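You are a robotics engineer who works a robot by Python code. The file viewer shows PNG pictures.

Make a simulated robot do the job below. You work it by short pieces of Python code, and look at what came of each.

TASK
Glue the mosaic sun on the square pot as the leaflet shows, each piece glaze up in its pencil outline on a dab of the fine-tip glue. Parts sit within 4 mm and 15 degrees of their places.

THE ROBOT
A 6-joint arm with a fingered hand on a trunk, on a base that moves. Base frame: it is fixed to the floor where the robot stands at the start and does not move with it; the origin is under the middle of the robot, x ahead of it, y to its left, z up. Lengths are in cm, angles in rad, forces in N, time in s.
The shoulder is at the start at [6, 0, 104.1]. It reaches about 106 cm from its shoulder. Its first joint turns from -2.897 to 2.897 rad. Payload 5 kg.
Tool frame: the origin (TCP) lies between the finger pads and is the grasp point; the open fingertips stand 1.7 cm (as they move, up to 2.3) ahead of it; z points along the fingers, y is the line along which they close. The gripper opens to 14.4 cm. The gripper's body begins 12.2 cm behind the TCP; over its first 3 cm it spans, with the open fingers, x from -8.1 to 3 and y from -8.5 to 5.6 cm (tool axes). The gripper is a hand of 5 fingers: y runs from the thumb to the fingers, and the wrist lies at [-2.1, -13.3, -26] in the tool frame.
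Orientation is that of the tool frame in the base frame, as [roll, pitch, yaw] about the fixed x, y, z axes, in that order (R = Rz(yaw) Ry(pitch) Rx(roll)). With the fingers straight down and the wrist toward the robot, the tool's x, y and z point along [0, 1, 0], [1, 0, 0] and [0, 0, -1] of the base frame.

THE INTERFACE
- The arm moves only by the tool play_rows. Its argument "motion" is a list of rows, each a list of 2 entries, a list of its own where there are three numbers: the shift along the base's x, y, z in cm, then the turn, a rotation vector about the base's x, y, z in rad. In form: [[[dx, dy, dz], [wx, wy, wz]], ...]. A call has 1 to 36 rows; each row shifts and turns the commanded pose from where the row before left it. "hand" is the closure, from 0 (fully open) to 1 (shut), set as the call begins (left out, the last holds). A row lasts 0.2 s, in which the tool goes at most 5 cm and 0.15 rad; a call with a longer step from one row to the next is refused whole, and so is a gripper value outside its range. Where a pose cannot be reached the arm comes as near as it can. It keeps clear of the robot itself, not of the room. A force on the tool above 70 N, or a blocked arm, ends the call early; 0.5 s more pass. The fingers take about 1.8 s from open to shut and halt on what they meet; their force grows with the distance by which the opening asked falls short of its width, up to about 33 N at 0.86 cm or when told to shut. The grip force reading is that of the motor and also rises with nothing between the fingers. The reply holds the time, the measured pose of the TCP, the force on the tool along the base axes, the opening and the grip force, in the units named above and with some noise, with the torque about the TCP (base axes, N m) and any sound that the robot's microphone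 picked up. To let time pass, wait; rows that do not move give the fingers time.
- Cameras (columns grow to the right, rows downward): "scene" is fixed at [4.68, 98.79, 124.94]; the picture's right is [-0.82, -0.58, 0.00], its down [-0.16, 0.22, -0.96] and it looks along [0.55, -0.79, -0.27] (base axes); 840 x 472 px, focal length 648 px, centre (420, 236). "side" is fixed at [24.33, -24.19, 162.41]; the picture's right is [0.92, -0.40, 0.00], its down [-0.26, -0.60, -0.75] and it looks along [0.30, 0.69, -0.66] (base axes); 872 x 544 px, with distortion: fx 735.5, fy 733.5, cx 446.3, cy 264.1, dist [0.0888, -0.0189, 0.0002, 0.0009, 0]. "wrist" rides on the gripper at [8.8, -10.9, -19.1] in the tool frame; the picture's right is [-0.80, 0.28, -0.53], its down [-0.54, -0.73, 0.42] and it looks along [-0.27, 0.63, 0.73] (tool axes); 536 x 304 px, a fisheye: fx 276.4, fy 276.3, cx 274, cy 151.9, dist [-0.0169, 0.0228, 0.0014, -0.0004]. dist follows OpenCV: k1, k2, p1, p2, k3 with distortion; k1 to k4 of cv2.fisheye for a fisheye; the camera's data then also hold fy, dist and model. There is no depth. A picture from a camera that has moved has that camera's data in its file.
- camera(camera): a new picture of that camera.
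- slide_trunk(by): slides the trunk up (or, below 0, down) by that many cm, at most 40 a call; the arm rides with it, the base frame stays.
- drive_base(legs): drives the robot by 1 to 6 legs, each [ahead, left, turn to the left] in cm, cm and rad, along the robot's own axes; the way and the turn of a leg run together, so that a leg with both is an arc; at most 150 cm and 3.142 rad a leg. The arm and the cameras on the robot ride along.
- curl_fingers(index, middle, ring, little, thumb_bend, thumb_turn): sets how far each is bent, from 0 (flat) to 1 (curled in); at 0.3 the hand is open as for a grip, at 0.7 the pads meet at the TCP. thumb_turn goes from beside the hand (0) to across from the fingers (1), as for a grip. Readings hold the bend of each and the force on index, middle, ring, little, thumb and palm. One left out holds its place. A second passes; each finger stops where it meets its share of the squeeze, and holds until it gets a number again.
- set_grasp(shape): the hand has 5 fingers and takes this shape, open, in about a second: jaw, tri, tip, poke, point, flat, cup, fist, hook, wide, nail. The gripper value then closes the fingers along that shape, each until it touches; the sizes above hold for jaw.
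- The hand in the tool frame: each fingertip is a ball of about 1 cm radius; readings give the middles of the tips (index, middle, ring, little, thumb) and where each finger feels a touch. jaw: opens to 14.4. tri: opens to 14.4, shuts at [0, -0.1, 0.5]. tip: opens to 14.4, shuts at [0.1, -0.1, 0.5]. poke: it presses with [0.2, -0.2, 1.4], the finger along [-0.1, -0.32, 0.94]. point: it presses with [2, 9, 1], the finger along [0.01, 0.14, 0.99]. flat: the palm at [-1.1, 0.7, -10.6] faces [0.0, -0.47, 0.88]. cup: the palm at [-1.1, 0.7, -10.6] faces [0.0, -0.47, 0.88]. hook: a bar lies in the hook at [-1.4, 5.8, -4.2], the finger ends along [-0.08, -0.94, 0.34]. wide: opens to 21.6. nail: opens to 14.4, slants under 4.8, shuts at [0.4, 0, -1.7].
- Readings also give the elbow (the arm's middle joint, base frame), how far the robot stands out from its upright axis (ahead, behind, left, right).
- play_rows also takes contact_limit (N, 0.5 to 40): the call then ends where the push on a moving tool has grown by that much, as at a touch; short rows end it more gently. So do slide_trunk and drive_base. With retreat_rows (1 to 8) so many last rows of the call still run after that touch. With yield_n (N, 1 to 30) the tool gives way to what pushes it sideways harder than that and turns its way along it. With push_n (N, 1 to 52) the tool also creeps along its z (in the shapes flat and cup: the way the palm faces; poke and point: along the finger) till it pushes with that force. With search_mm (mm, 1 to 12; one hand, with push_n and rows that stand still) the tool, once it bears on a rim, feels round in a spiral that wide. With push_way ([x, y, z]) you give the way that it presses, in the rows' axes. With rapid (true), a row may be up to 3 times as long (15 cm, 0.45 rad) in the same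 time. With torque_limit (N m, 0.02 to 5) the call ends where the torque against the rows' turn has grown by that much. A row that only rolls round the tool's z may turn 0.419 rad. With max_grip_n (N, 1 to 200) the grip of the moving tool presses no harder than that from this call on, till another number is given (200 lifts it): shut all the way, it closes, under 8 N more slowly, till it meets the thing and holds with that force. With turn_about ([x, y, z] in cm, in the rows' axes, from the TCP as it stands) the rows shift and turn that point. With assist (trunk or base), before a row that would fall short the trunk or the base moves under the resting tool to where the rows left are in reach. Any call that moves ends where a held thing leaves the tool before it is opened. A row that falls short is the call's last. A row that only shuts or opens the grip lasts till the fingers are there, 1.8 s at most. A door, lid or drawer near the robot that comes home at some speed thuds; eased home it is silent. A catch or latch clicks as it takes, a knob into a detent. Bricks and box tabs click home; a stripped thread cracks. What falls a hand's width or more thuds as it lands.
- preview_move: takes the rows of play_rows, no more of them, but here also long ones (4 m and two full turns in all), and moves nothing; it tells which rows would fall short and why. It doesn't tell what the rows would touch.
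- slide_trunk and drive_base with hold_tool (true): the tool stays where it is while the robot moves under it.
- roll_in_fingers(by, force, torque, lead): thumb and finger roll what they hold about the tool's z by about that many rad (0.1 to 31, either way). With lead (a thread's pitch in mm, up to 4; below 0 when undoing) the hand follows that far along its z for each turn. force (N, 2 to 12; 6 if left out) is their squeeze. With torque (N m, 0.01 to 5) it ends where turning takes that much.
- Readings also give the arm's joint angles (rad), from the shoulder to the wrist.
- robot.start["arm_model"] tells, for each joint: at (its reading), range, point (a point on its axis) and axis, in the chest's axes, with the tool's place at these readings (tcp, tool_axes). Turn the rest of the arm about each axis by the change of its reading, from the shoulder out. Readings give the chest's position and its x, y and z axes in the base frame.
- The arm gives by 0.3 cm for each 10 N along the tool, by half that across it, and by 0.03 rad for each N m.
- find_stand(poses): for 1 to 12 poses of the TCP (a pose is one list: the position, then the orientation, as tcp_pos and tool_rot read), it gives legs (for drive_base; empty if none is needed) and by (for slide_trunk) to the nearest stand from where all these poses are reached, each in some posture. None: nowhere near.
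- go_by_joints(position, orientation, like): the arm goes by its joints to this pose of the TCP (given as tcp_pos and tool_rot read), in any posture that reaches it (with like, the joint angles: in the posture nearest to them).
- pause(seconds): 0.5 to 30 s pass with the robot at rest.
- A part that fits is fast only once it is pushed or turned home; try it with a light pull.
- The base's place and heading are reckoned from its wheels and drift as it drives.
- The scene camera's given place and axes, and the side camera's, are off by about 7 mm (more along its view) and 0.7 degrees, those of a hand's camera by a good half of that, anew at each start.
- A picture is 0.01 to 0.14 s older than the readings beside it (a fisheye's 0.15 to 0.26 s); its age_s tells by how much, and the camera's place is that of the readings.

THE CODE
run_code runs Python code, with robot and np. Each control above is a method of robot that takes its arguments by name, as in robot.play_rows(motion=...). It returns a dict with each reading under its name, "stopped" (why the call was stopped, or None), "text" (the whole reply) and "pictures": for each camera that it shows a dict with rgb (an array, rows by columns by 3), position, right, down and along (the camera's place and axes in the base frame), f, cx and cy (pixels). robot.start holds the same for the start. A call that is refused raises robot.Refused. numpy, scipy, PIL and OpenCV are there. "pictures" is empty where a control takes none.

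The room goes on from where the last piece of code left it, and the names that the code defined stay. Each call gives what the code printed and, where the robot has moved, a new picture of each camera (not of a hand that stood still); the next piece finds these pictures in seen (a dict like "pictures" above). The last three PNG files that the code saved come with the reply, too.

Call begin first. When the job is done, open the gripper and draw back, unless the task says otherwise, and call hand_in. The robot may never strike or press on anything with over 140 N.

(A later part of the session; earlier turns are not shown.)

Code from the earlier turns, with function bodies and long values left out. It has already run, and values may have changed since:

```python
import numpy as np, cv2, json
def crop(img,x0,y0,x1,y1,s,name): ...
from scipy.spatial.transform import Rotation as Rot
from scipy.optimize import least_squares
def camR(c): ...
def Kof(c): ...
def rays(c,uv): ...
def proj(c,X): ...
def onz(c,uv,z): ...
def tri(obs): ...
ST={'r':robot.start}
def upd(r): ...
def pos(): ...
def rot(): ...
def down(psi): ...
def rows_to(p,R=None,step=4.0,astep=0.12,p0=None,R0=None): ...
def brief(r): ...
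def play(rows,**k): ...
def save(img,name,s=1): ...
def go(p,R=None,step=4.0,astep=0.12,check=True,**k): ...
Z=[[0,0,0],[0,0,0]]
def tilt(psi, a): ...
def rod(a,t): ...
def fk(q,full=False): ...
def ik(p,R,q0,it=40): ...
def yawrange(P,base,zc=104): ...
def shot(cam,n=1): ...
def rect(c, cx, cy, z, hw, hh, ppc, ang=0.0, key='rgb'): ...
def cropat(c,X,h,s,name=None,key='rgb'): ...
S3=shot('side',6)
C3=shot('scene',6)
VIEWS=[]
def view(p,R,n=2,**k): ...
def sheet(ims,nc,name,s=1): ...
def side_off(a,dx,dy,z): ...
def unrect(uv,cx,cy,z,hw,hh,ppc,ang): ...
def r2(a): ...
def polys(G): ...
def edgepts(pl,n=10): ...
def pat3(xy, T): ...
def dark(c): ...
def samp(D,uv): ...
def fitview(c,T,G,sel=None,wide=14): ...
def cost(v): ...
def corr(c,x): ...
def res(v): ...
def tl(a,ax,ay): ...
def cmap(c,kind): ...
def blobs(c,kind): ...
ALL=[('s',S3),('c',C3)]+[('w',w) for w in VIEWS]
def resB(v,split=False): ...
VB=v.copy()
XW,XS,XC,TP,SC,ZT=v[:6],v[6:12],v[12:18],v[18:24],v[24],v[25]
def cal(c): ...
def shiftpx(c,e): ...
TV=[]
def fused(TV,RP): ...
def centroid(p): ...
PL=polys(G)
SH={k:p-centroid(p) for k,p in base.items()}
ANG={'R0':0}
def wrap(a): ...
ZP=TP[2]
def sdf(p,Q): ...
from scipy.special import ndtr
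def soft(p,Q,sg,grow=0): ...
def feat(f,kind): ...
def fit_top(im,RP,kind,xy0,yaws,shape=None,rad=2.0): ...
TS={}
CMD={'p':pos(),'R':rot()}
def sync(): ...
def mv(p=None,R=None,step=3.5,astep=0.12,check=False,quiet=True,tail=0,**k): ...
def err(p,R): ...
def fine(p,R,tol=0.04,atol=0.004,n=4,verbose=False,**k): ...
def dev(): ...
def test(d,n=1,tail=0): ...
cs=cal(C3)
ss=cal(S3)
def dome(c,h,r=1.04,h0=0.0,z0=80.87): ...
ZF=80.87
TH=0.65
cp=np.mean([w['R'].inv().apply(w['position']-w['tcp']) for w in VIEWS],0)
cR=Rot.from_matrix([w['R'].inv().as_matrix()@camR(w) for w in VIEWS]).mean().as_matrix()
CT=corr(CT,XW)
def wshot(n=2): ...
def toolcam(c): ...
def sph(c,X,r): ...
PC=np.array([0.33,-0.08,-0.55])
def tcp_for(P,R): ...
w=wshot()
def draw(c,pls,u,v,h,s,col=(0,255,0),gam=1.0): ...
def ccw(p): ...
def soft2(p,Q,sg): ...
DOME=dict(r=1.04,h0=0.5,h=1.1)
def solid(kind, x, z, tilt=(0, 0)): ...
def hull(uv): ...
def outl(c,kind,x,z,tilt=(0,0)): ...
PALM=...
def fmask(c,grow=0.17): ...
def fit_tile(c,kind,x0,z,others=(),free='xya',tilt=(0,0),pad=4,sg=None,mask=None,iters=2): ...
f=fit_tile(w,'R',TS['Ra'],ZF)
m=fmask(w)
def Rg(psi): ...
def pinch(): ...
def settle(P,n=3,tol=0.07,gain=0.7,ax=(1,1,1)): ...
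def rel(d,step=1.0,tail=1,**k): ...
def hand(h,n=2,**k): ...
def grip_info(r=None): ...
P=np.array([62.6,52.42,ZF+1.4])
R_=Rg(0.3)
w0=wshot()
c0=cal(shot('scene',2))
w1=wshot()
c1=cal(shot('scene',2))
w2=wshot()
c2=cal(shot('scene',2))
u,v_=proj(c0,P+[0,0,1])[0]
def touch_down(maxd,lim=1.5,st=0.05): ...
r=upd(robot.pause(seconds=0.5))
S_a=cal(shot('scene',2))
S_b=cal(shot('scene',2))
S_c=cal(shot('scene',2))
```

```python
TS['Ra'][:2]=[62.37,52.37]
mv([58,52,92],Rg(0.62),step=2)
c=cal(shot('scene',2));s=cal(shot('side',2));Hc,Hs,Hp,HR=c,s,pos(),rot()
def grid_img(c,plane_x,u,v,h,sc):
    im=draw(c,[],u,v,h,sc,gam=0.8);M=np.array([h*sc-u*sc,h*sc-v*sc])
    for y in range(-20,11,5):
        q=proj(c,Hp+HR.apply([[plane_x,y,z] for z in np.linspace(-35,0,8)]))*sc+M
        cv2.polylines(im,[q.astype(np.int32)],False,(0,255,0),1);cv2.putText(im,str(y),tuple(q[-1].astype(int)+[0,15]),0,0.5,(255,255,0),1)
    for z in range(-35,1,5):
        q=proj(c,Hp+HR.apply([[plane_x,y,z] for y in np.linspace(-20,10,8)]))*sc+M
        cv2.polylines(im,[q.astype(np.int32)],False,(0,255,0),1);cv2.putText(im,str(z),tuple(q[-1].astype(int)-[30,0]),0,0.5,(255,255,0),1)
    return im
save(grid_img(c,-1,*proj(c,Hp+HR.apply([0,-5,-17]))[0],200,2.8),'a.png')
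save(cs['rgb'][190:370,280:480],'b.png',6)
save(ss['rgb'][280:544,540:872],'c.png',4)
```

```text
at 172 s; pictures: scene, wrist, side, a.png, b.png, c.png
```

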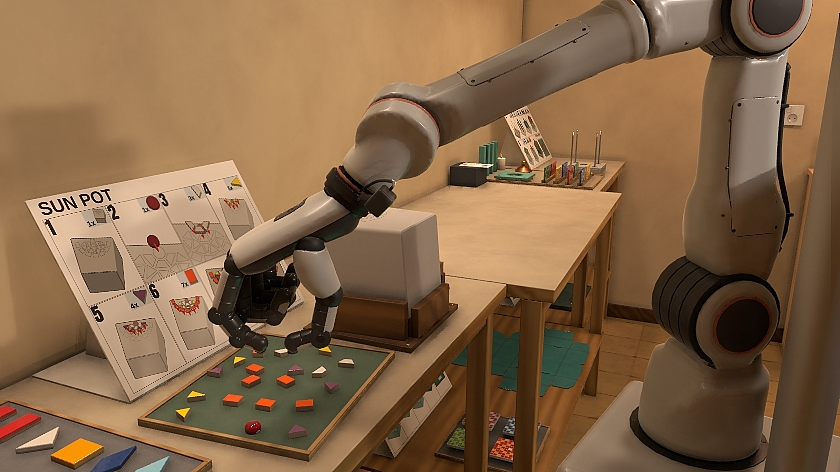

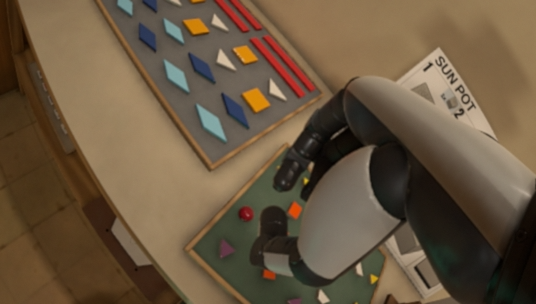

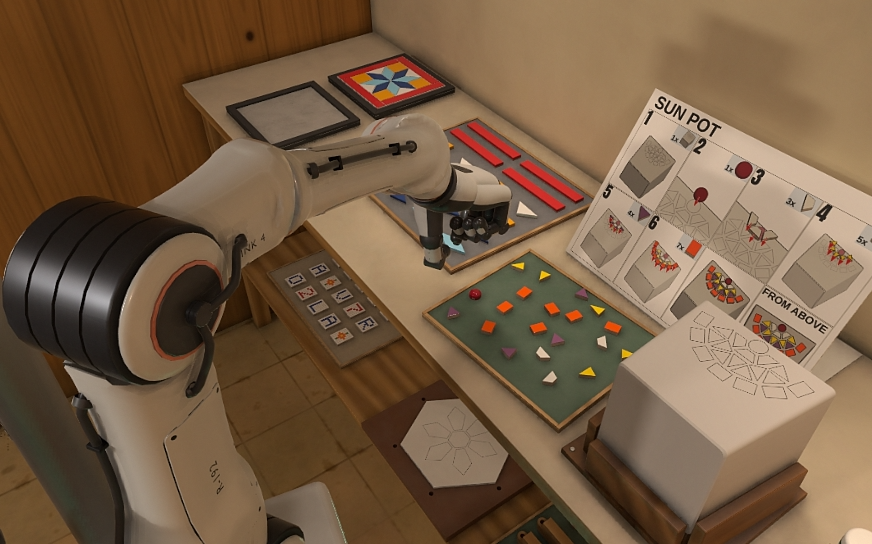

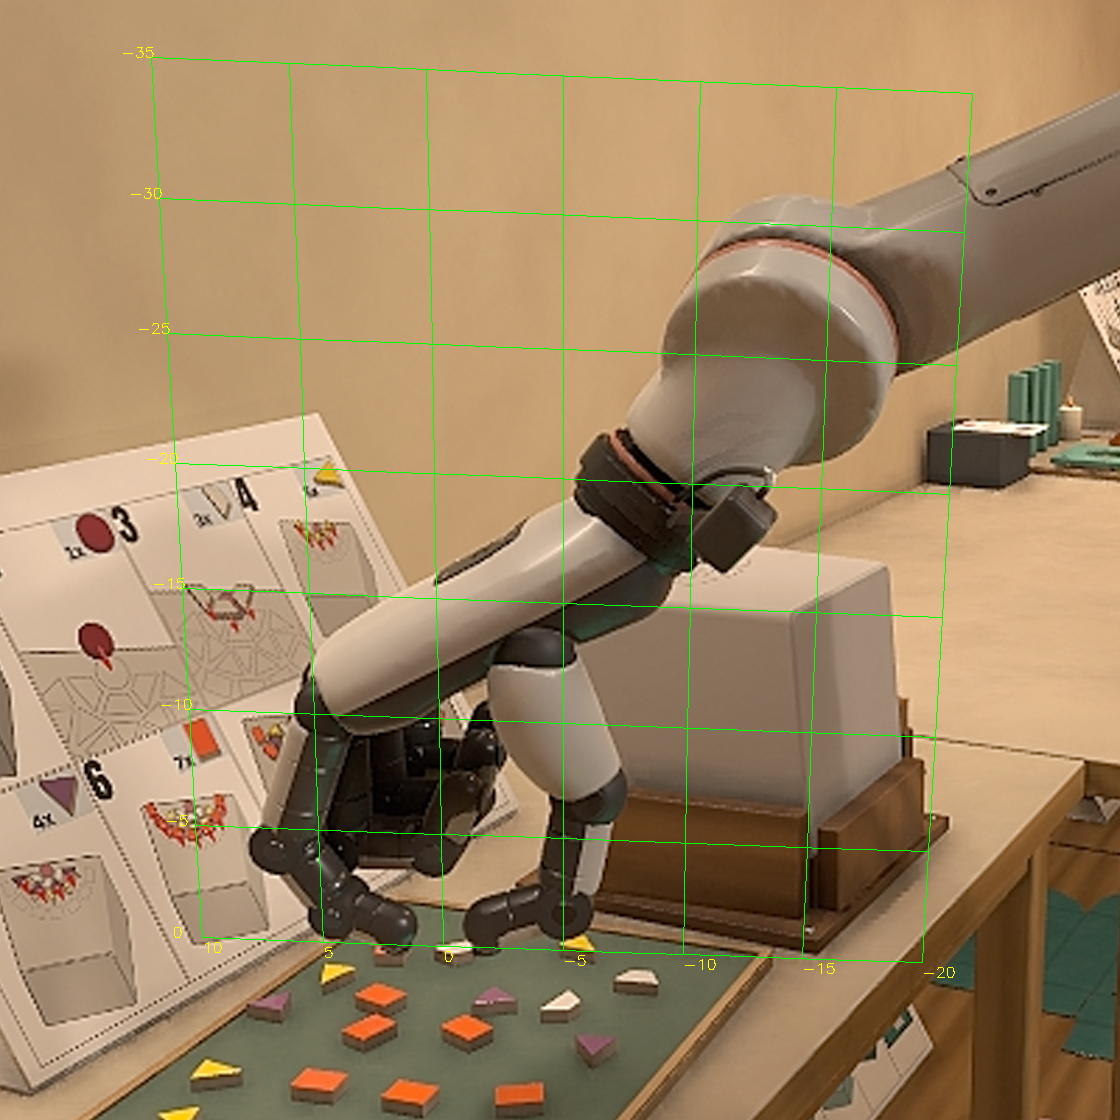

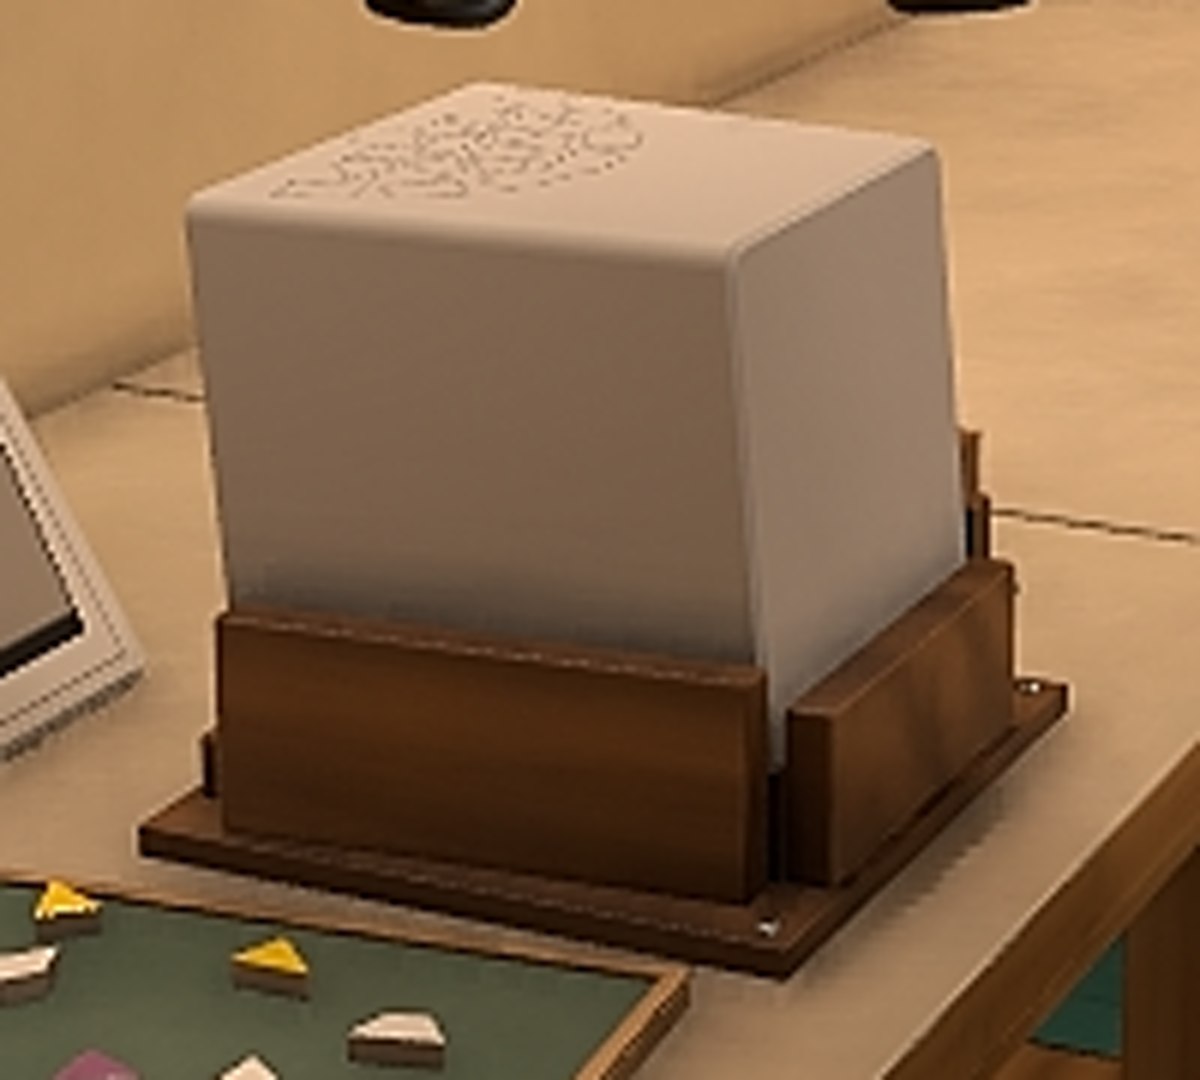

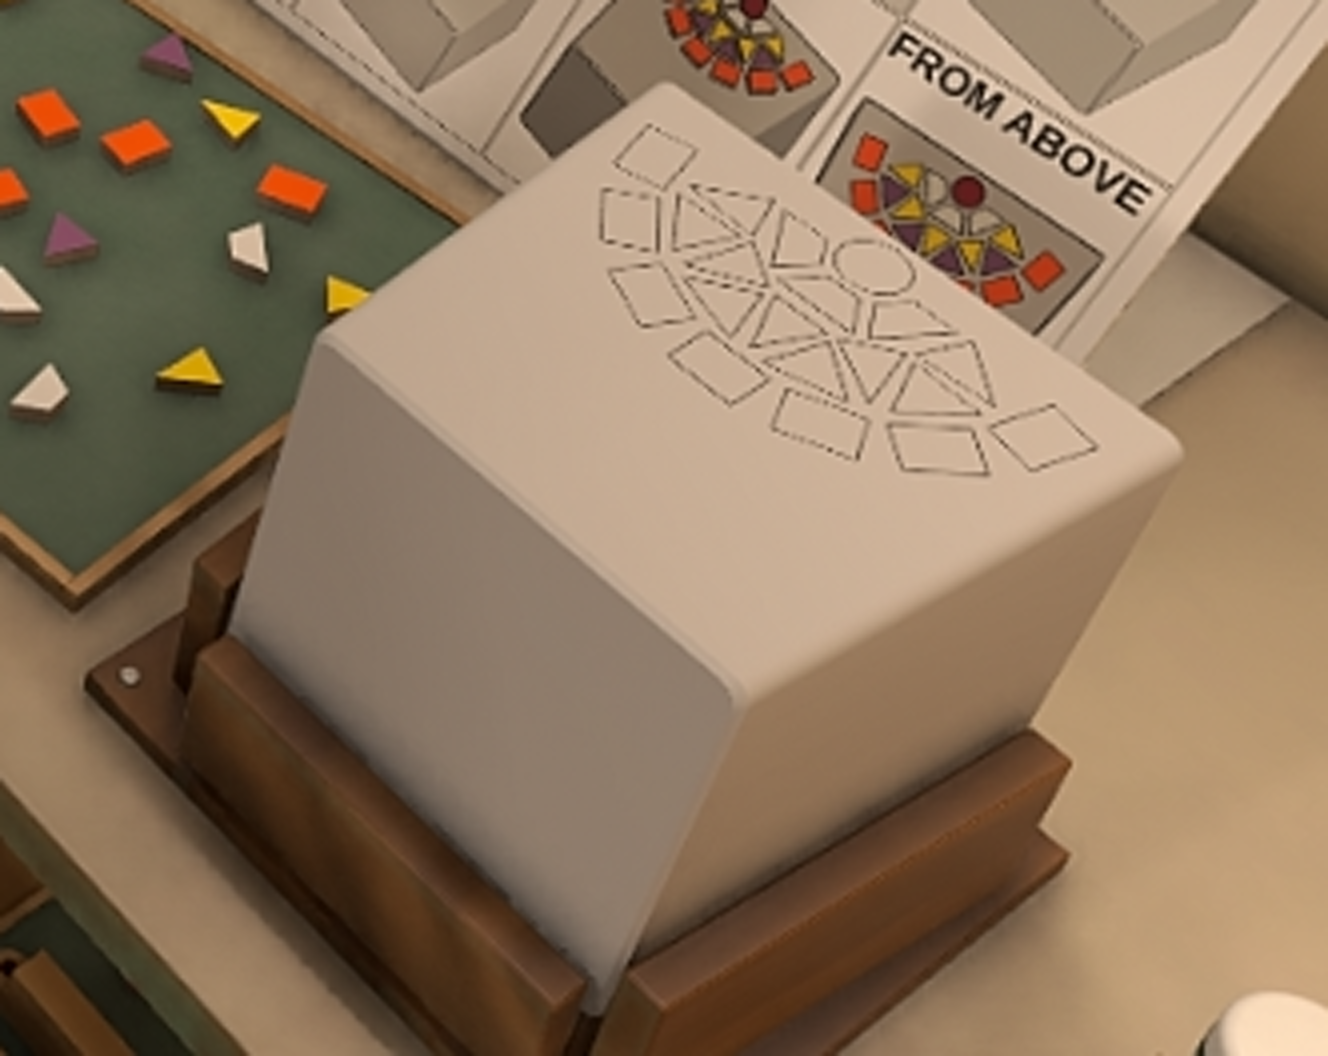

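```python
sc_=lambda u,v:(280+u/6-0.42,190+v/6-0.42); sd_=lambda u,v:(540+u/4-0.375,280+v/4-0.375)
potc=onz(ss,[sd_(316,343),sd_(665,80),sd_(1186,450),sd_(742,706)],ZP-0.15);print(potc)
print(onz(cs,[sc_(738,258),sc_(186,205),sc_(478,80),sc_(940,147)],ZP-0.15))
cr1,e=tri([(ss,sd_(197,558)),(cs,sc_(750,680))]);print('cradle',cr1,e,onz(cs,[sc_(217,620)],cr1[2]))
print('plate',tri([(ss,sd_(85,678)),(cs,sc_(782,955))]),onz(cs,[sc_(138,828)],81.3))
l1=tri([(ss,(655,88)),(cs,(25,201))])[0];l2=tri([(ss,(566,251)),(cs,(130,401))])[0];l3=onz(cs,[(303.5,301.5)],l2[2])[0];print(l1,l2,l3)
nl=np.cross(l3-l2,l1-l2);nl/=np.linalg.norm(nl);nl*=np.sign(nl[2]);print(nl)
def line(a,b,r,n): return [np.r_[np.array(a)+(np.array(b)-np.array(a))*t,r] for t in np.linspace(0,1,n)]
HS=np.array(line([0.4,2.2,-1.6],[0.3,4.7,-2.2],1.1,3)+line([0.3,4.7,-2.2],[0.5,6.8,-4.3],1.3,3)+line([0.5,6.8,-4.3],[1.2,4.6,-10],1.4,4)
 +line([0.3,-2.2,-1.8],[0.2,-5.4,-2.2],1.2,3)+line([0.2,-5.6,-2.2],[0.5,-6,-6.5],1.6,3)+line([0.8,-5,-8],[0.8,-3.5,-12],2.5,3)
 +sum([line([x,4.7,-10],[x,5.2,-4.8],1.3,4)+line([x,5.2,-4.8],[x,0.5,-4.3],1.2,3)+line([x,0.5,-4.3],[x,-1,-8],1.1,3) for x in(-1.4,-3.7)],[])
 +line([-6.7,3.5,-10.5],[-6.1,4.0,-6],1.3,4)+line([-6.1,4.0,-6],[-5.5,0.3,-5.5],1.2,3)+line([-5.5,0.3,-5.5],[-5.1,-1,-9],1.1,3)
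 +sum([line([x,3.3,-11.3],[x,-2.5,-14.3],2.2,4) for x in(0.8,-2.5,-5.9)],[])+sum([line([x,-2.5,-14.3],[x2,-7,-17],2.5,3) for x,x2 in((0.3,-0.7),(-5.4,-3.6))],[])
 +line([-2.1,-8.3,-19],[-2.1,-11,-23],3.9,3)+[[-2.1,-13.3,-26.5,6.2]]+line([2,-9,-19.8],[9.2,-11.8,-19.8],1.6,4)+[[9.2,-11.8,-19.9,2.3]])
def d_prism(X,poly,ztop):
    s=sdf(ccw(poly),X[:,:2]);dxy=np.where(s.max(1)>0,np.sqrt((np.clip(s,0,None)**2).sum(1)),s.max(1));dz=X[:,2]-ztop
    return np.where((dxy>0)&(dz>0),np.hypot(dxy,dz),np.maximum(dxy,dz))
POT=potc[:,:2]; ctr=POT.mean(0)
CRA=np.array([cr1[:2]+[-1.8,-0.3],onz(cs,[sc_(217,620)],cr1[2])[0][:2],POT[2]+[0.5,-1.6],POT[3]+[-1.8,-1.8]])
def clear(p,R):
    X=R.apply(HS[:,:3])+p;r=HS[:,3]
    a=(d_prism(X,POT,ZP)-r).min();b=(d_prism(X,CRA,cr1[2])-r).min()
    dl=(X-l2)@nl;l=(np.where(X[:,2]<l1[2]+4,dl,99)-r).min()
    return np.array([a,b,l])
sheet([draw(c,[sph(c,Hp+HR.apply(h[:3]),h[3]) for h in HS],*proj(c,Hp+HR.apply([0,-5,-14]))[0],150,2.5) for c in(Hc,Hs)],2,'a.png')
for k in TS:
    ok=[a for a in range(-120,141,10) if clear(tcp_for(np.r_[TS[k][:2],ZF+0.3],Rg(np.radians(a))),Rg(np.radians(a))).min()>0.8]
    print(k,round(np.degrees(TS[k][2])),'all' if len(ok)==27 else ok)
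```

```text
[[64.163 18.807 98.814]
 [79.836 23.706 98.814]
 [83.257  6.798 98.814]
 [67.214  4.737 98.814]]
[[63.809 19.834 98.814]
 [79.159 24.453 98.814]
 [83.385  7.274 98.814]
 [66.733  6.062 98.814]]
cradle [62.912 20.477 87.526] [[-0.1, 0.1], [-0.1, -0.1]] [[77.379 25.601 87.526]]
plate (array([60.637, 21.938, 80.706]), [[0.4, -0.5], [0.4, 0.3]]) [[79.395 26.943 81.3  ]]
[ 96.112  59.938 106.392] [81.71  56.772 80.341] [89.87  16.353 80.341]
[-0.853 -0.172  0.493]
Ya 150 all
Yb -149 all
Yc 116 [-100, -90, -80, -70, -60, -50, -40, -30, -20, -10, 30, 40, 50, 60, 70, 80, 90, 100, 110, 120, 140]
Yd -37 []
Ye 171 [-120]
Oa -67 all
Ob 109 all
Oc 135 all
Od 0 all
Oe -87 all
Of -94 all
Og 38 [-110, -100, -90, -80, -70, -60, -50, -40, -30, -20, -10, 0, 10, 20, 30, 40, 50, 60]
Pa -16 [-100, -90, -80, -70, -60, -50, -40, -30, -20, 100, 110, 120, 130, 140]
Pb 139 [-120, -110, -100, -90, -80, -70, -60, -50, -40, -30, -20, -10, 0, 10, 20, 30, 40, 50, 60, 70, 80, 90, 100, 110, 120]
Pc 64 all
Pd 144 all
Wa -28 [-120, -110, -100, -90, -80, -70, -60, -50, -40, -30, -20, -10, 0, 10, 20, 30, 40, 50]
Wb 7 [-120, -110, -100, -90, -80, -70, -60, -50, -40, -30, -20, -10, 0, 10, 20, 30, 40, 50, 60, 70, 80, 90, 100, 110]
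Wc 116 [-120, -110, -100, -90, -80, -70, -60, -50, -40, -30, -20, -10, 0, 10, 20, 30, 40, 50, 60]
Ra 0 all
at 172 s; pictures: a.png
```

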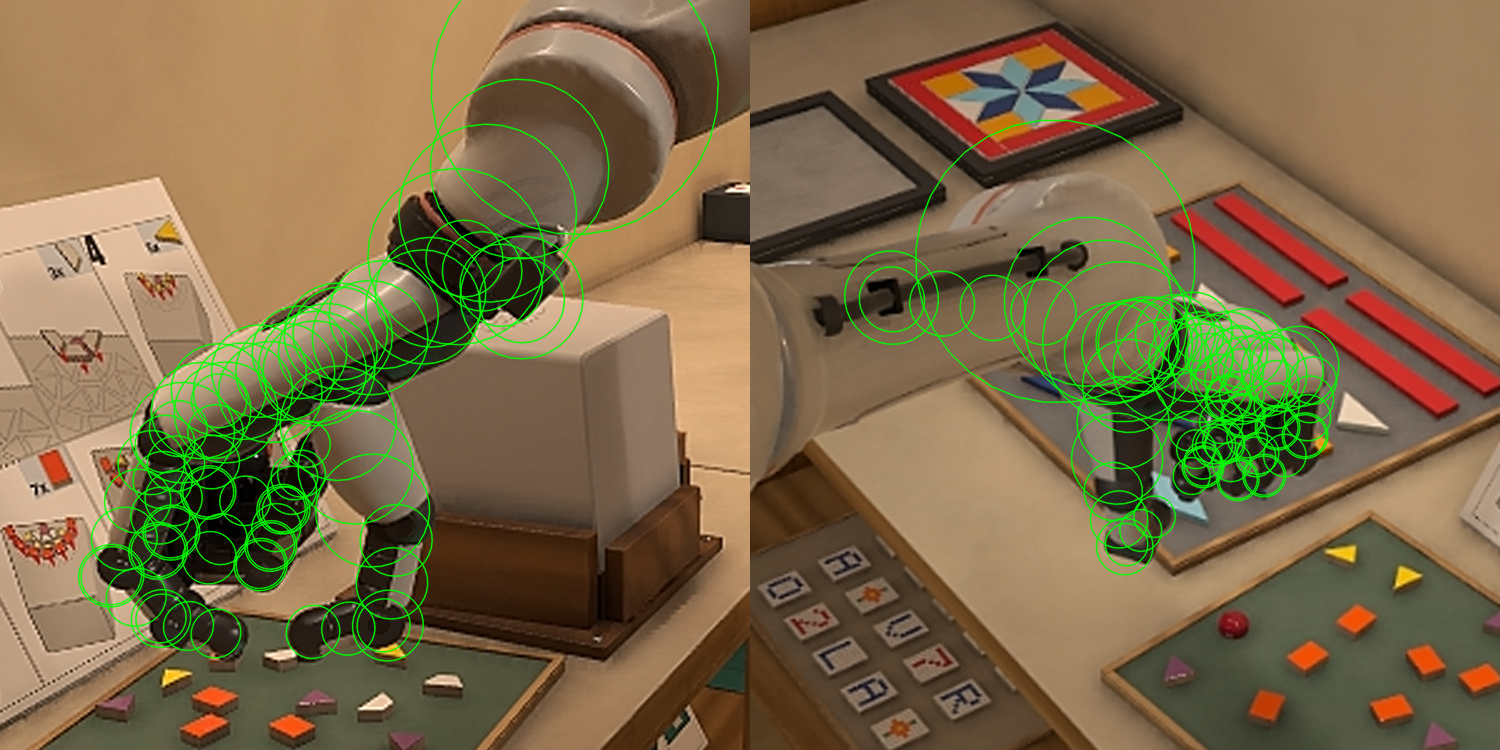

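```python
LOC={k:'tray' for k in TS};PLACED={}
def others_tray(k): return [(j[0],TS[j],ZF) for j in TS if j!=k and LOC[j]=='tray' and np.linalg.norm(TS[j][:2]-TS[k][:2])<4.5]
def hval(gap): return 1-(gap-0.8)/14.4   # nail gap -> hand value
def grasp_geom(kind,gdir,line=None):
    # gdir: pinch direction (thumb->index) in the tile frame; returns pinch centre in the tile frame and width
    p=SH[kind];y=np.array([np.cos(gdir),np.sin(gdir)]);x=np.array([-y[1],y[0]]);py=p@y;px=p@x
    if kind=='R': return np.zeros(2),1.9
    lo=px[py<py.min()+0.08];hi=px[py>py.max()-0.08]
    a,b=max(lo.min(),hi.min()),min(lo.max(),hi.max());m=(a+b)/2
    if kind in 'WYP' and (len(lo)==1 or len(hi)==1): m-=np.clip(m,-0.15,0.15)
    return x*m+y*(py.min()+py.max())/2,py.max()-py.min()
def path_ok(p1,R1,p0=None,R0=None):
    p0=CMD['p'] if p0 is None else p0;R0=CMD['R'] if R0 is None else R0;w=(R1*R0.inv()).as_rotvec()
    return np.min([clear(p0+(np.array(p1)-p0)*t,Rot.from_rotvec(w*t)*R0) for t in np.linspace(0,1,15)],0)
def psi_of(R):
    y=R.apply([0,1,0]);return np.arctan2(y[1],y[0])
def smv(P,R,margin=0.6,**k):
    # safe move of the pinch point; turns go by way of heading ~0, never round the back
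    a0,a1=psi_of(CMD['R']),psi_of(R);p1=tcp_for(P,R)
    if abs(a1-a0)>2.4:
        Rm=Rg((a0+a1)/2);smv((CMD['p']+CMD['R'].apply(PC)+np.array(P))/2,Rm,margin,**k)
    c=path_ok(p1,R)
    if c.min()<margin: raise RuntimeError('clearance %s'%c)
    return mv(p1,R,check=True,**k)
def inhand(c,kind,xw,z,others=(),free='xya'):
    f=fit_tile(c,kind,xw,z,others,free=free)
    return f
def to_tool(c,x,z):
    return c['R'].inv().apply(np.r_[x[:2],z]-c['tcp']),wrap(x[2]-psi_of(c['R']))
def pick(k,gdir,h=0.35,F=3.0,lean=0.0,extra=0.75,show=True,close=True):
    kind=k[0];gc,wd=grasp_geom(kind,gdir);psi=wrap(TS[k][2]+gdir);R=Rg(psi)*Rot.from_rotvec([0,lean,0])
    tgt=lambda x:x[:2]+r2(x[2])@gc
    z0=(CMD['p']+CMD['R'].apply(PC))[2]
    smv(np.r_[tgt(TS[k]),max(ZF+4,min(z0,ZF+8))],R,hand=hval(wd+extra),max_grip_n=F)
    smv(np.r_[tgt(TS[k]),ZF+1.3],R,step=1.2,tail=1);settle(np.r_[tgt(TS[k]),ZF+1.3],n=2,tol=0.12)
    w0=wshot();f,e=fit_tile(w0,kind,TS[k],ZF,others_tray(k));print(k,'psi',round(np.degrees(psi)),'hover fit',(f[:3]-TS[k]).round(2),round(e,2),'w',ST['r']['width'])
    d=f[:2]-TS[k][:2]
    if np.linalg.norm(d)>0.35: raise RuntimeError('tile not where expected')
    P=np.r_[tgt(TS[k])+(0.6*d if kind!='R' else 0),ZF+h]
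    rel(np.r_[(P-pinch())[:2],0]*0.8+[0,0,(P-pinch())[2]+0.2],step=0.35);settle(P,n=3,tol=0.06)
    w1=wshot();f1,e=fit_tile(w1,kind,TS[k],ZF,others_tray(k));o=w1['R'].inv().apply(np.r_[tgt(f1),ZF+h]-pinch());print('  low fit',(f1[:3]-TS[k]).round(2),round(e,2),'grasp pt off',o.round(2),'h',round(pinch()[2]-ZF,2),'ff',ST['r']['finger forces'])
    H=dict(k=k,kind=kind,gdir=gdir,gc=gc,wd=wd,w=[w0,w1],f=[f,f1],lean=lean)
    if close: grab(H,F,show)
    return H
def grab(H,F=3.0,show=True):
    k,kind=H['k'],H['kind']
    hand(1.0,n=4,max_grip_n=F);grip_info();H['h']=pinch()[2]-ZF;H['Rpick']=rot()
    w2=wshot();f2,e=fit_tile(w2,kind,H['f'][1],ZF,others_tray(k));print('  closed fit',(f2[:3]-TS[k]).round(2),round(e,2),'tool',to_tool(w2,f2,ZF))
    H['t'],H['a']=to_tool(w2,f2,ZF);c2=cal(shot('scene',1))
    rel([0,0,2.5],step=0.6,tail=2);grip_info()
    w3=wshot();X=w3['tcp']+w3['R'].apply(H['t']);f3,e=fit_tile(w3,kind,[X[0],X[1],psi_of(w3['R'])+H['a']],X[2]);print('  lifted fit',round(e,2),'tool',to_tool(w3,f3,X[2]))
    H['w']+=[w2,w3];H['f']+=[f2,f3];LOC[k]='hand';c3=cal(shot('scene',1))
    if show: sheet([draw(w,outl(w,kind,f,f[3]),272,203,30,6.5,gam=0.7) for w,f in zip(H['w'],H['f'])]+[draw(w,[],272,203,30,6.5,gam=0.7) for w in H['w'][2:]]+[draw(c,[],*proj(c,np.r_[f[:2],f[3]+1])[0],30,6.5,gam=0.7) for c,f in((c2,f2),(c3,f3))],4,'pick.png')
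H=pick('Wc',-np.pi/2)
```

```text
Wc psi 26 hover fit [ 0.02 -0.02 -0.  ] 0.13 w 2.12
  low fit [0.03 0.1  0.02] 0.12 grasp pt off [0.09 0.15 0.03] h 0.38 ff [0.0, 0.1, 0.0, 0.1, 0.0, 0.0]
 t 181.1 pinch [64.58 32.63 81.3 ] w 1.59 ff 3.1 2.6 tips [0.4, 1.83, -1.48] [0.34, -1.91, -1.78] touch [[0.53, 1.28, -0.81], [0.55, -1.17, -0.72]] F [-0.21, 0.14, 1.28] None
  closed fit [ 0.25  0.18 -0.04] 0.17 tool (array([ 0.011,  0.296, -0.112]), np.float64(1.5277596854502198))
 t 182.6 pinch [64.59 32.7  83.71] w 1.55 ff 2.4 2.3 tips [0.4, 1.83, -1.48] [0.34, -1.91, -1.78] touch [[0.6, 1.34, -0.6], [0.55, -1.17, -0.71]] F [-0.66, -0.07, -0.18] None
  lifted fit 0.21 tool (array([-0.267,  0.2  , -0.112]), np.float64(1.568486199202881))
at 183 s; pictures: scene, wrist, side, pick.png
```

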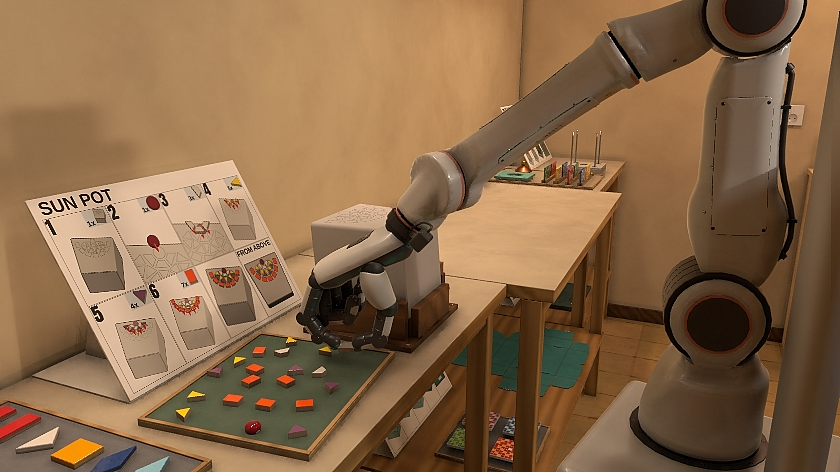

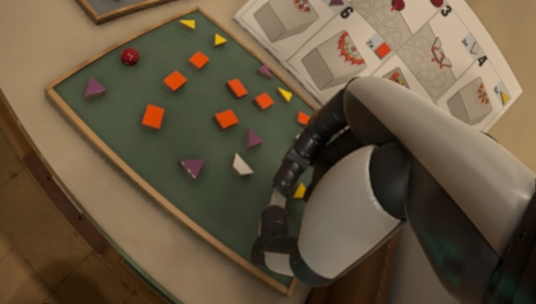

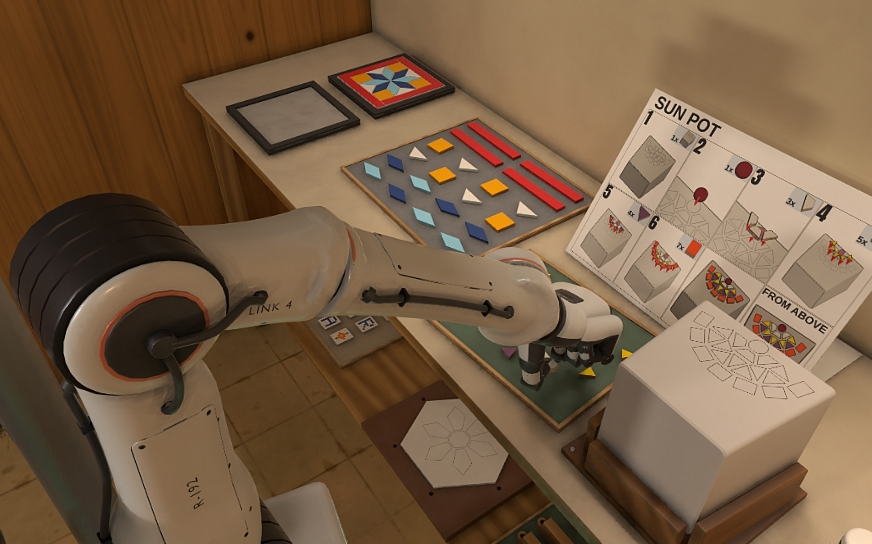

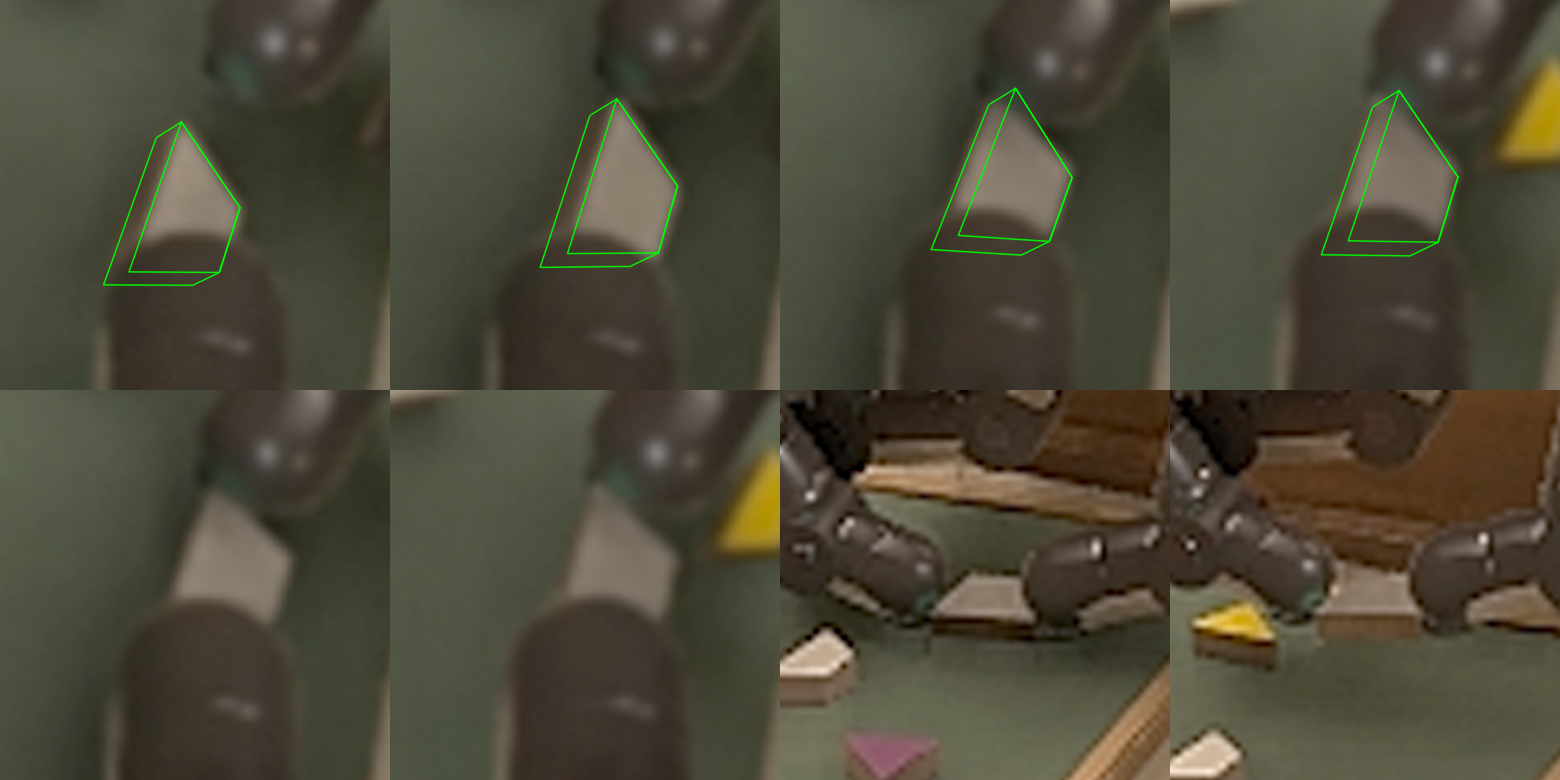

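```python
rr=robot.camera(camera='wrist');print([k for k in rr],rr.get('tcp_pos'),ST['r']['tcp_pos'])
def wshot(n=2):
    w=shot('wrist',n);c=cal(w);Rt=camR(w)@cR.T;c['R']=Rot.from_matrix(Rt);c['tcp']=w['position']-Rt@cp;c['tips']=np.array(ST['r']['fingertips']);c['cmd']=CMD['p'].copy();return c
for w in H['w']:
    c=corr(w,np.r_[0,0,0,-XW[3:]]);Rt=camR(w)@camR(CT).T;print(w['position']-Rt@CT['position']-w['tcp'])
smv([60,42,95],Rg(0.5))
mv([42,62,112],Rg(0.7),check=True);mv([22,76,118],Rg(0.9),check=True,tail=2);grip_info()
c=cal(shot('scene',2));w=wshot()
mv(R=Rg(0.9)*Rot.from_rotvec([0,-0.25,0]),check=True,tail=2);c2=cal(shot('scene',2))
sheet([draw(x,[],*proj(x,pinch())[0],70,5,gam=0.7) for x in(c,c2)],2,'a.png')
save(draw(w,[],272,203,30,8,gam=0.7),'b.png')
```

```text
['stopped', 'text', 'taken', 'pictures'] None [64.82, 32.44, 83.16]
[ 0.046 -0.122 -0.021]
[-0.011  0.171 -0.077]
[-0.009  0.167 -0.08 ]
[-0.041 -0.104  0.08 ]
 t 189.6 pinch [ 21.68  75.69 118.41] w 1.64 ff 2.9 2.9 tips [0.35, 1.92, -1.65] [0.38, -1.98, -1.8] touch [[0.66, 1.34, -0.6], [0.59, -1.23, -0.75]] F [-0.36, 0.29, 0.16] None
at 191 s; pictures: scene, wrist, side, a.png, b.png
```

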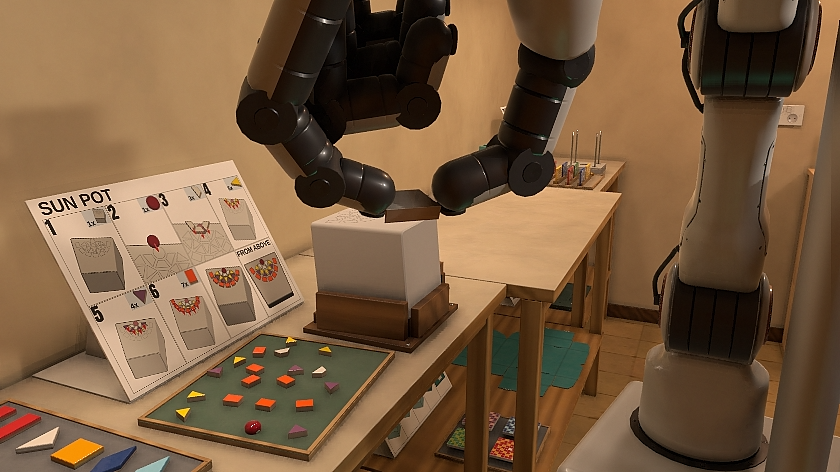

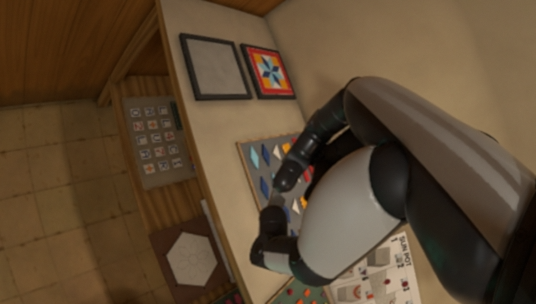

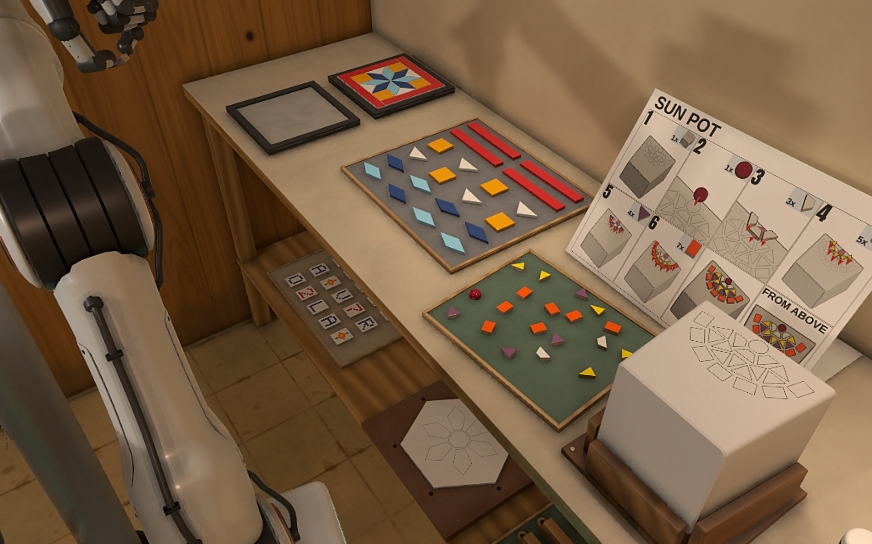

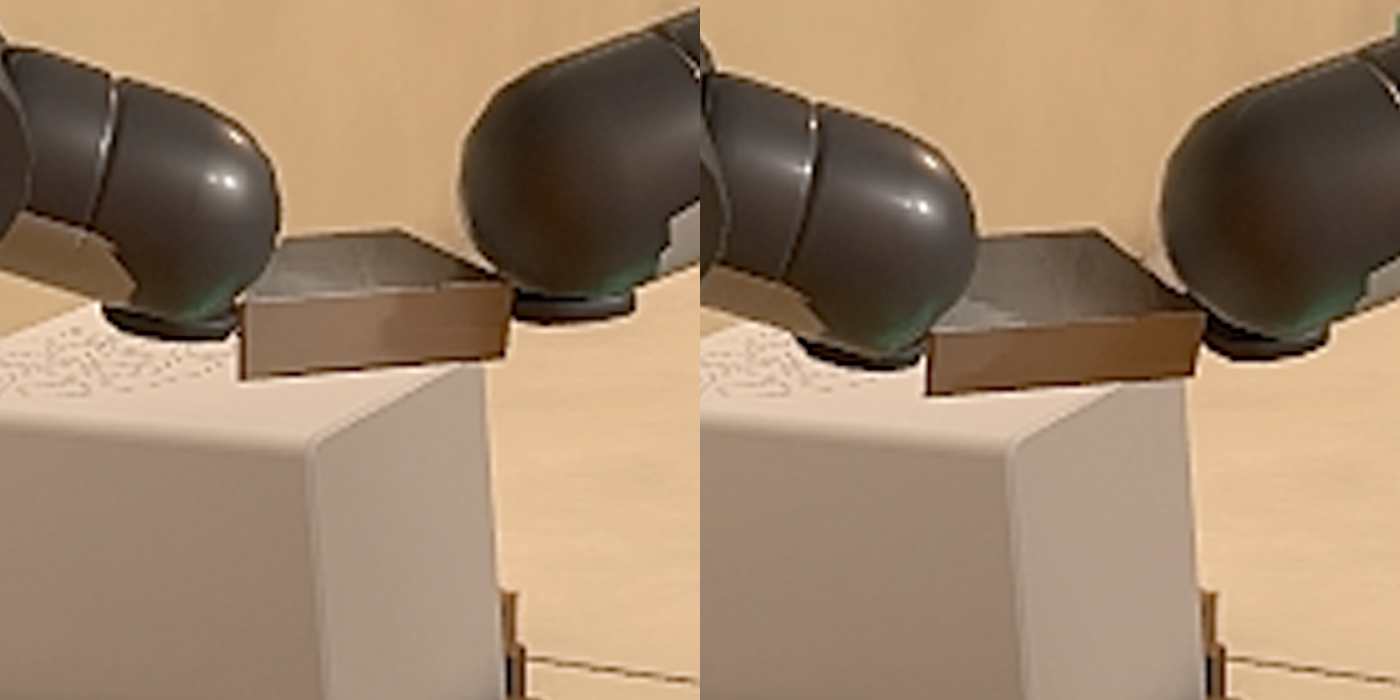

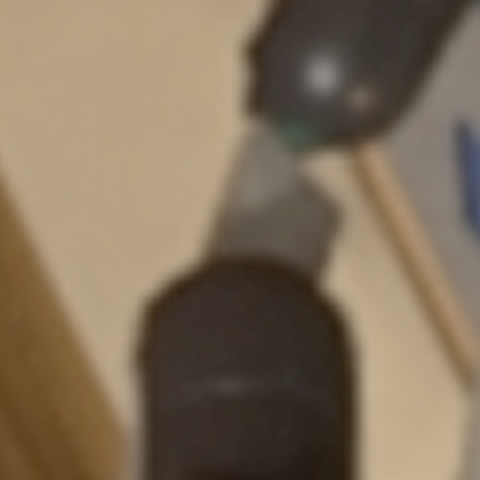

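```python
ALL_old=list(ALL)
def variant(w,mode):
    d=dict(w);Rr=w['R'].as_matrix();Rc=camR(w)@cR.T;pr=w['tcp'];pc=w['position']-Rc@cp
    Rt={'r':Rr,'c':Rc}[mode[0]];
    d['position']={'r':pr+Rt@cp,'c':pc+Rt@cp,'k':w['position']}[mode[1]];d['right'],d['down'],d['along']=(Rt@cR).T;return d
for w in VIEWS[:23]:
    Rc=camR(w)@cR.T;print((w['R'].inv().apply(w['position']-w['tcp'])-cp).round(2),(1000*Rot.from_matrix(w['R'].as_matrix().T@Rc).as_rotvec()).round(1),(w['R'].inv().apply(w['position']-Rc@cp-w['tcp'])).round(2))
for mode in('cc','rr','cr','rk'):
    ALL=ALL_old[:2]+[('w',variant(w,mode)) for w in VIEWS[:23]]
    s=least_squares(resB,VB,loss='soft_l1',f_scale=0.5,max_nfev=12);a,b=resB(s.x,True)
    e=np.array([x.mean(0) for x in a[1:]]+[x.mean(0) for x in b[2:] if len(x)>3]);print(mode,np.sqrt((e**2).mean()),s.x[:6],s.x[18:26])
ALL=ALL_old
```

```text
[-0.04  0.04  0.09] [ 2.  -0.3  0. ] [-0.04  0.    0.11]
[-0.12 -0.11 -0.  ] [1.8 0.2 0.3] [-0.12 -0.14  0.02]
[ 0.13 -0.2   0.  ] [-1.5 -1.4  0.1] [ 0.1  -0.18 -0.03]
[ 0.29  0.02 -0.07] [ 1.  -0.3  1.5] [ 0.27 -0.01 -0.06]
[ 0.12 -0.26  0.13] [ 0.5 -1.1  0. ] [ 0.1  -0.27  0.12]
[-0.15 -0.09 -0.2 ] [ 0.4  0.5 -0.9] [-0.13 -0.09 -0.19]
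[-0.1   0.27 -0.09] [-0.5  2.7  3.2] [-0.09  0.25 -0.07]
[-0.06  0.1   0.02] [0.9 0.9 0.7] [-0.04  0.08  0.04]
[-0.1   0.2  -0.09] [-3.2  0.6 -0.9] [-0.08  0.26 -0.12]
[-0.16 -0.07 -0.07] [-2.4  0.1 -1.5] [-0.14 -0.01 -0.1 ]
[-0.02  0.07  0.13] [ 0.2 -0.6 -2.4] [-0.01  0.08  0.13]
[-0.12  0.12 -0.04] [ 1.2  0.8 -0.8] [-0.09  0.1  -0.02]
[ 0.09 -0.03 -0.01] [ 0.8 -0.7 -1.2] [ 0.08 -0.03 -0.01]
[0.09 0.14 0.05] [-0.4 -0.2 -1.8] [0.1  0.16 0.05]
[ 0.12 -0.09 -0.03] [-1.1 -0.1  1.2] [ 0.11 -0.08 -0.05]
[ 0.03 -0.07  0.04] [0.7 1.6 0.4] [ 0.06 -0.09  0.06]
[-0.01 -0.04  0.05] [-0.2 -1.2 -0.8] [-0.02 -0.03  0.04]
[ 0.16 -0.03  0.1 ] [ 0.4 -0.2  0.2] [ 0.15 -0.04  0.11]
[-0.01  0.01 -0.08] [-2.1  1.5  1.5] [ 0.01  0.04 -0.09]
[ 0.11 -0.01 -0.1 ] [ 0.1 -0.6  1.7] [ 0.08 -0.03 -0.1 ]
[-0.    0.07 -0.14] [ 2.6 -2.  -0.9] [-0.03  0.03 -0.13]
[-0.12 -0.02  0.11] [ 0.3  0.2 -1.2] [-0.1  -0.02  0.11]
[-0.13 -0.    0.21] [-1.6 -0.6  1.4] [-0.15  0.02  0.18]
cc 0.43063493449586154 [ 0.066  0.257 -0.358  0.001  0.001 -0.   ] [80.158 15.066 98.964  3.35  -0.     0.002  0.976 81.521]
rr 0.4536538016852759 [ 0.081  0.234 -0.28   0.003 -0.001  0.003] [80.297 15.111 98.889  3.348 -0.004  0.002  0.978 81.532]
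cr 0.4527308311769026 [ 0.091  0.166 -0.28   0.001 -0.001  0.002] [80.296 15.109 98.925  3.349 -0.003  0.001  0.977 81.518]
rk 0.4811670650136563 [-0.039  0.31  -0.35   0.002  0.002  0.   ] [80.162 15.103 98.833  3.349 -0.     0.002  0.979 81.47 ]
at 191 s; pictures: none, as the robot has not moved
```

```python
def avgcam(w,p,R):
    Rc=Rot.from_matrix(camR(w)@cR.T);Rt=Rot.from_rotvec((Rc*R.inv()).as_rotvec()/2)*R
    pc=w['position']-Rc.apply(cp);t=(pc+p)/2
    d=dict(w);d['position']=t+Rt.apply(cp);d['right'],d['down'],d['along']=(Rt.as_matrix()@cR).T;d['tcp']=t;d['R']=Rt;return d
ALL=ALL_old[:2]+[('w',avgcam(w,w['tcp'],w['R'])) for w in VIEWS[:23]]
s=least_squares(resB,VB,loss='soft_l1',f_scale=0.5);a,b=resB(s.x,True)
e=np.array([x.mean(0) for x in a[1:]]+[x.mean(0) for x in b[2:] if len(x)>3]);print(np.sqrt((e**2).mean()),s.x[:6],s.x[18:26])
v=s.x;dT=(v[26:].reshape(-1,2)-VB[26:].reshape(-1,2));print(dT.mean(0),dT.std(0))
for k in TS: TS[k][:2]+=dT.mean(0)
VB2=v.copy();XW,XS,XC,TP=v[:6],v[6:12],v[12:18],v[18:24].copy();TP[4:]=0;ZP=TP[2]
TG={k:np.r_[pat3([centroid(PL[k])],TP)[0][:2],wrap(TP[3]+ANG[k])] for k in PL}
CT={k:VIEWS[0][k] for k in('f','fy','cx','cy','dist','model')};CT.update(position=cp,right=cR[:,0],down=cR[:,1],along=cR[:,2]);CT=corr(CT,XW)
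cs=cal(C3);ss=cal(S3)
def wshot(n=2):
    c=cal(avgcam(shot('wrist',n),pos(),rot()));c['tips']=np.array(ST['r']['fingertips']);c['cmd']=CMD['p'].copy();return c
mv([42,62,110],Rg(0.7),check=True);smv([60,42,92],Rg(0.45))
P=np.array([62.0,34.5,ZF+0.35+0.37]);R_=Rg(0.2)
smv(P+[0,0,1.2],R_,step=1.2,tail=1);rel([0,0,-1.0],step=0.35);print(settle(P));grip_info()
w0=wshot();c0=cal(shot('scene',2))
X=w0['tcp']+w0['R'].apply([-0.05,0.1,-0.2]);x0=[X[0],X[1],0.2+np.pi/2]
fa=fit_tile(w0,'W',x0,X[2]);fb=fit_tile(w0,'W',x0,X[2],free='xyauv');print(fa,fb,X)
hand(hval(2.43+0.5));grip_info()
w1=wshot();f1=fit_tile(w1,'W',fa[0],ZF);print(f1)
rel([0,0,2],step=0.6);w2=wshot();f2=fit_tile(w2,'W',f1[0],ZF);print(f2)
TS['Wc']=f2[0][:3].copy();LOC['Wc']='tray'
sheet([draw(w,outl(w,'W',f,f[3],f[4:]),272,203,30,6.5,gam=0.7) for w,f in((w0,fa[0]),(w0,fb[0]),(w1,f1[0]),(w2,f2[0]))],4,'a.png')
```

```text
0.34308609397484724 [ 0.076  0.244 -0.318  0.002 -0.     0.001] [80.224 15.093 98.935  3.349 -0.002  0.002  0.977 81.528]
[0.074 0.088] [0.006 0.009]
[-0.067  0.025 -0.046]
 t 201.0 pinch [62.07 34.47 81.64] w 1.55 ff 3.2 3.2 tips [0.44, 1.79, -1.64] [0.39, -1.92, -1.77] touch [[0.69, 1.33, -0.62], [0.67, -1.25, -0.73]] F [-0.5, 1.6, 0.0] None
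(array([62.336, 34.272,  1.717, 81.245,  0.   ,  0.   ]), np.float64(0.2623095344701111)) (array([62.308, 34.255,  1.717, 81.245,  0.12 ,  0.304]), np.float64(0.20873337715391013)) [62.321 34.192 81.245]
 t 202.4 pinch [62.07 34.48 81.64] w 2.13 ff 0.0 0.0 tips [0.35, 2.23, -1.55] [0.23, -2.26, -1.71] touch None F [0.04, 0.12, 0.01] None
(array([62.206, 34.514,  1.813, 80.87 ,  0.   ,  0.   ]), np.float64(0.1654620659902721))
(array([62.318, 34.383,  1.789, 80.87 ,  0.   ,  0.   ]), np.float64(0.20855203965943614))
at 204 s; pictures: scene, wrist, side, a.png
```

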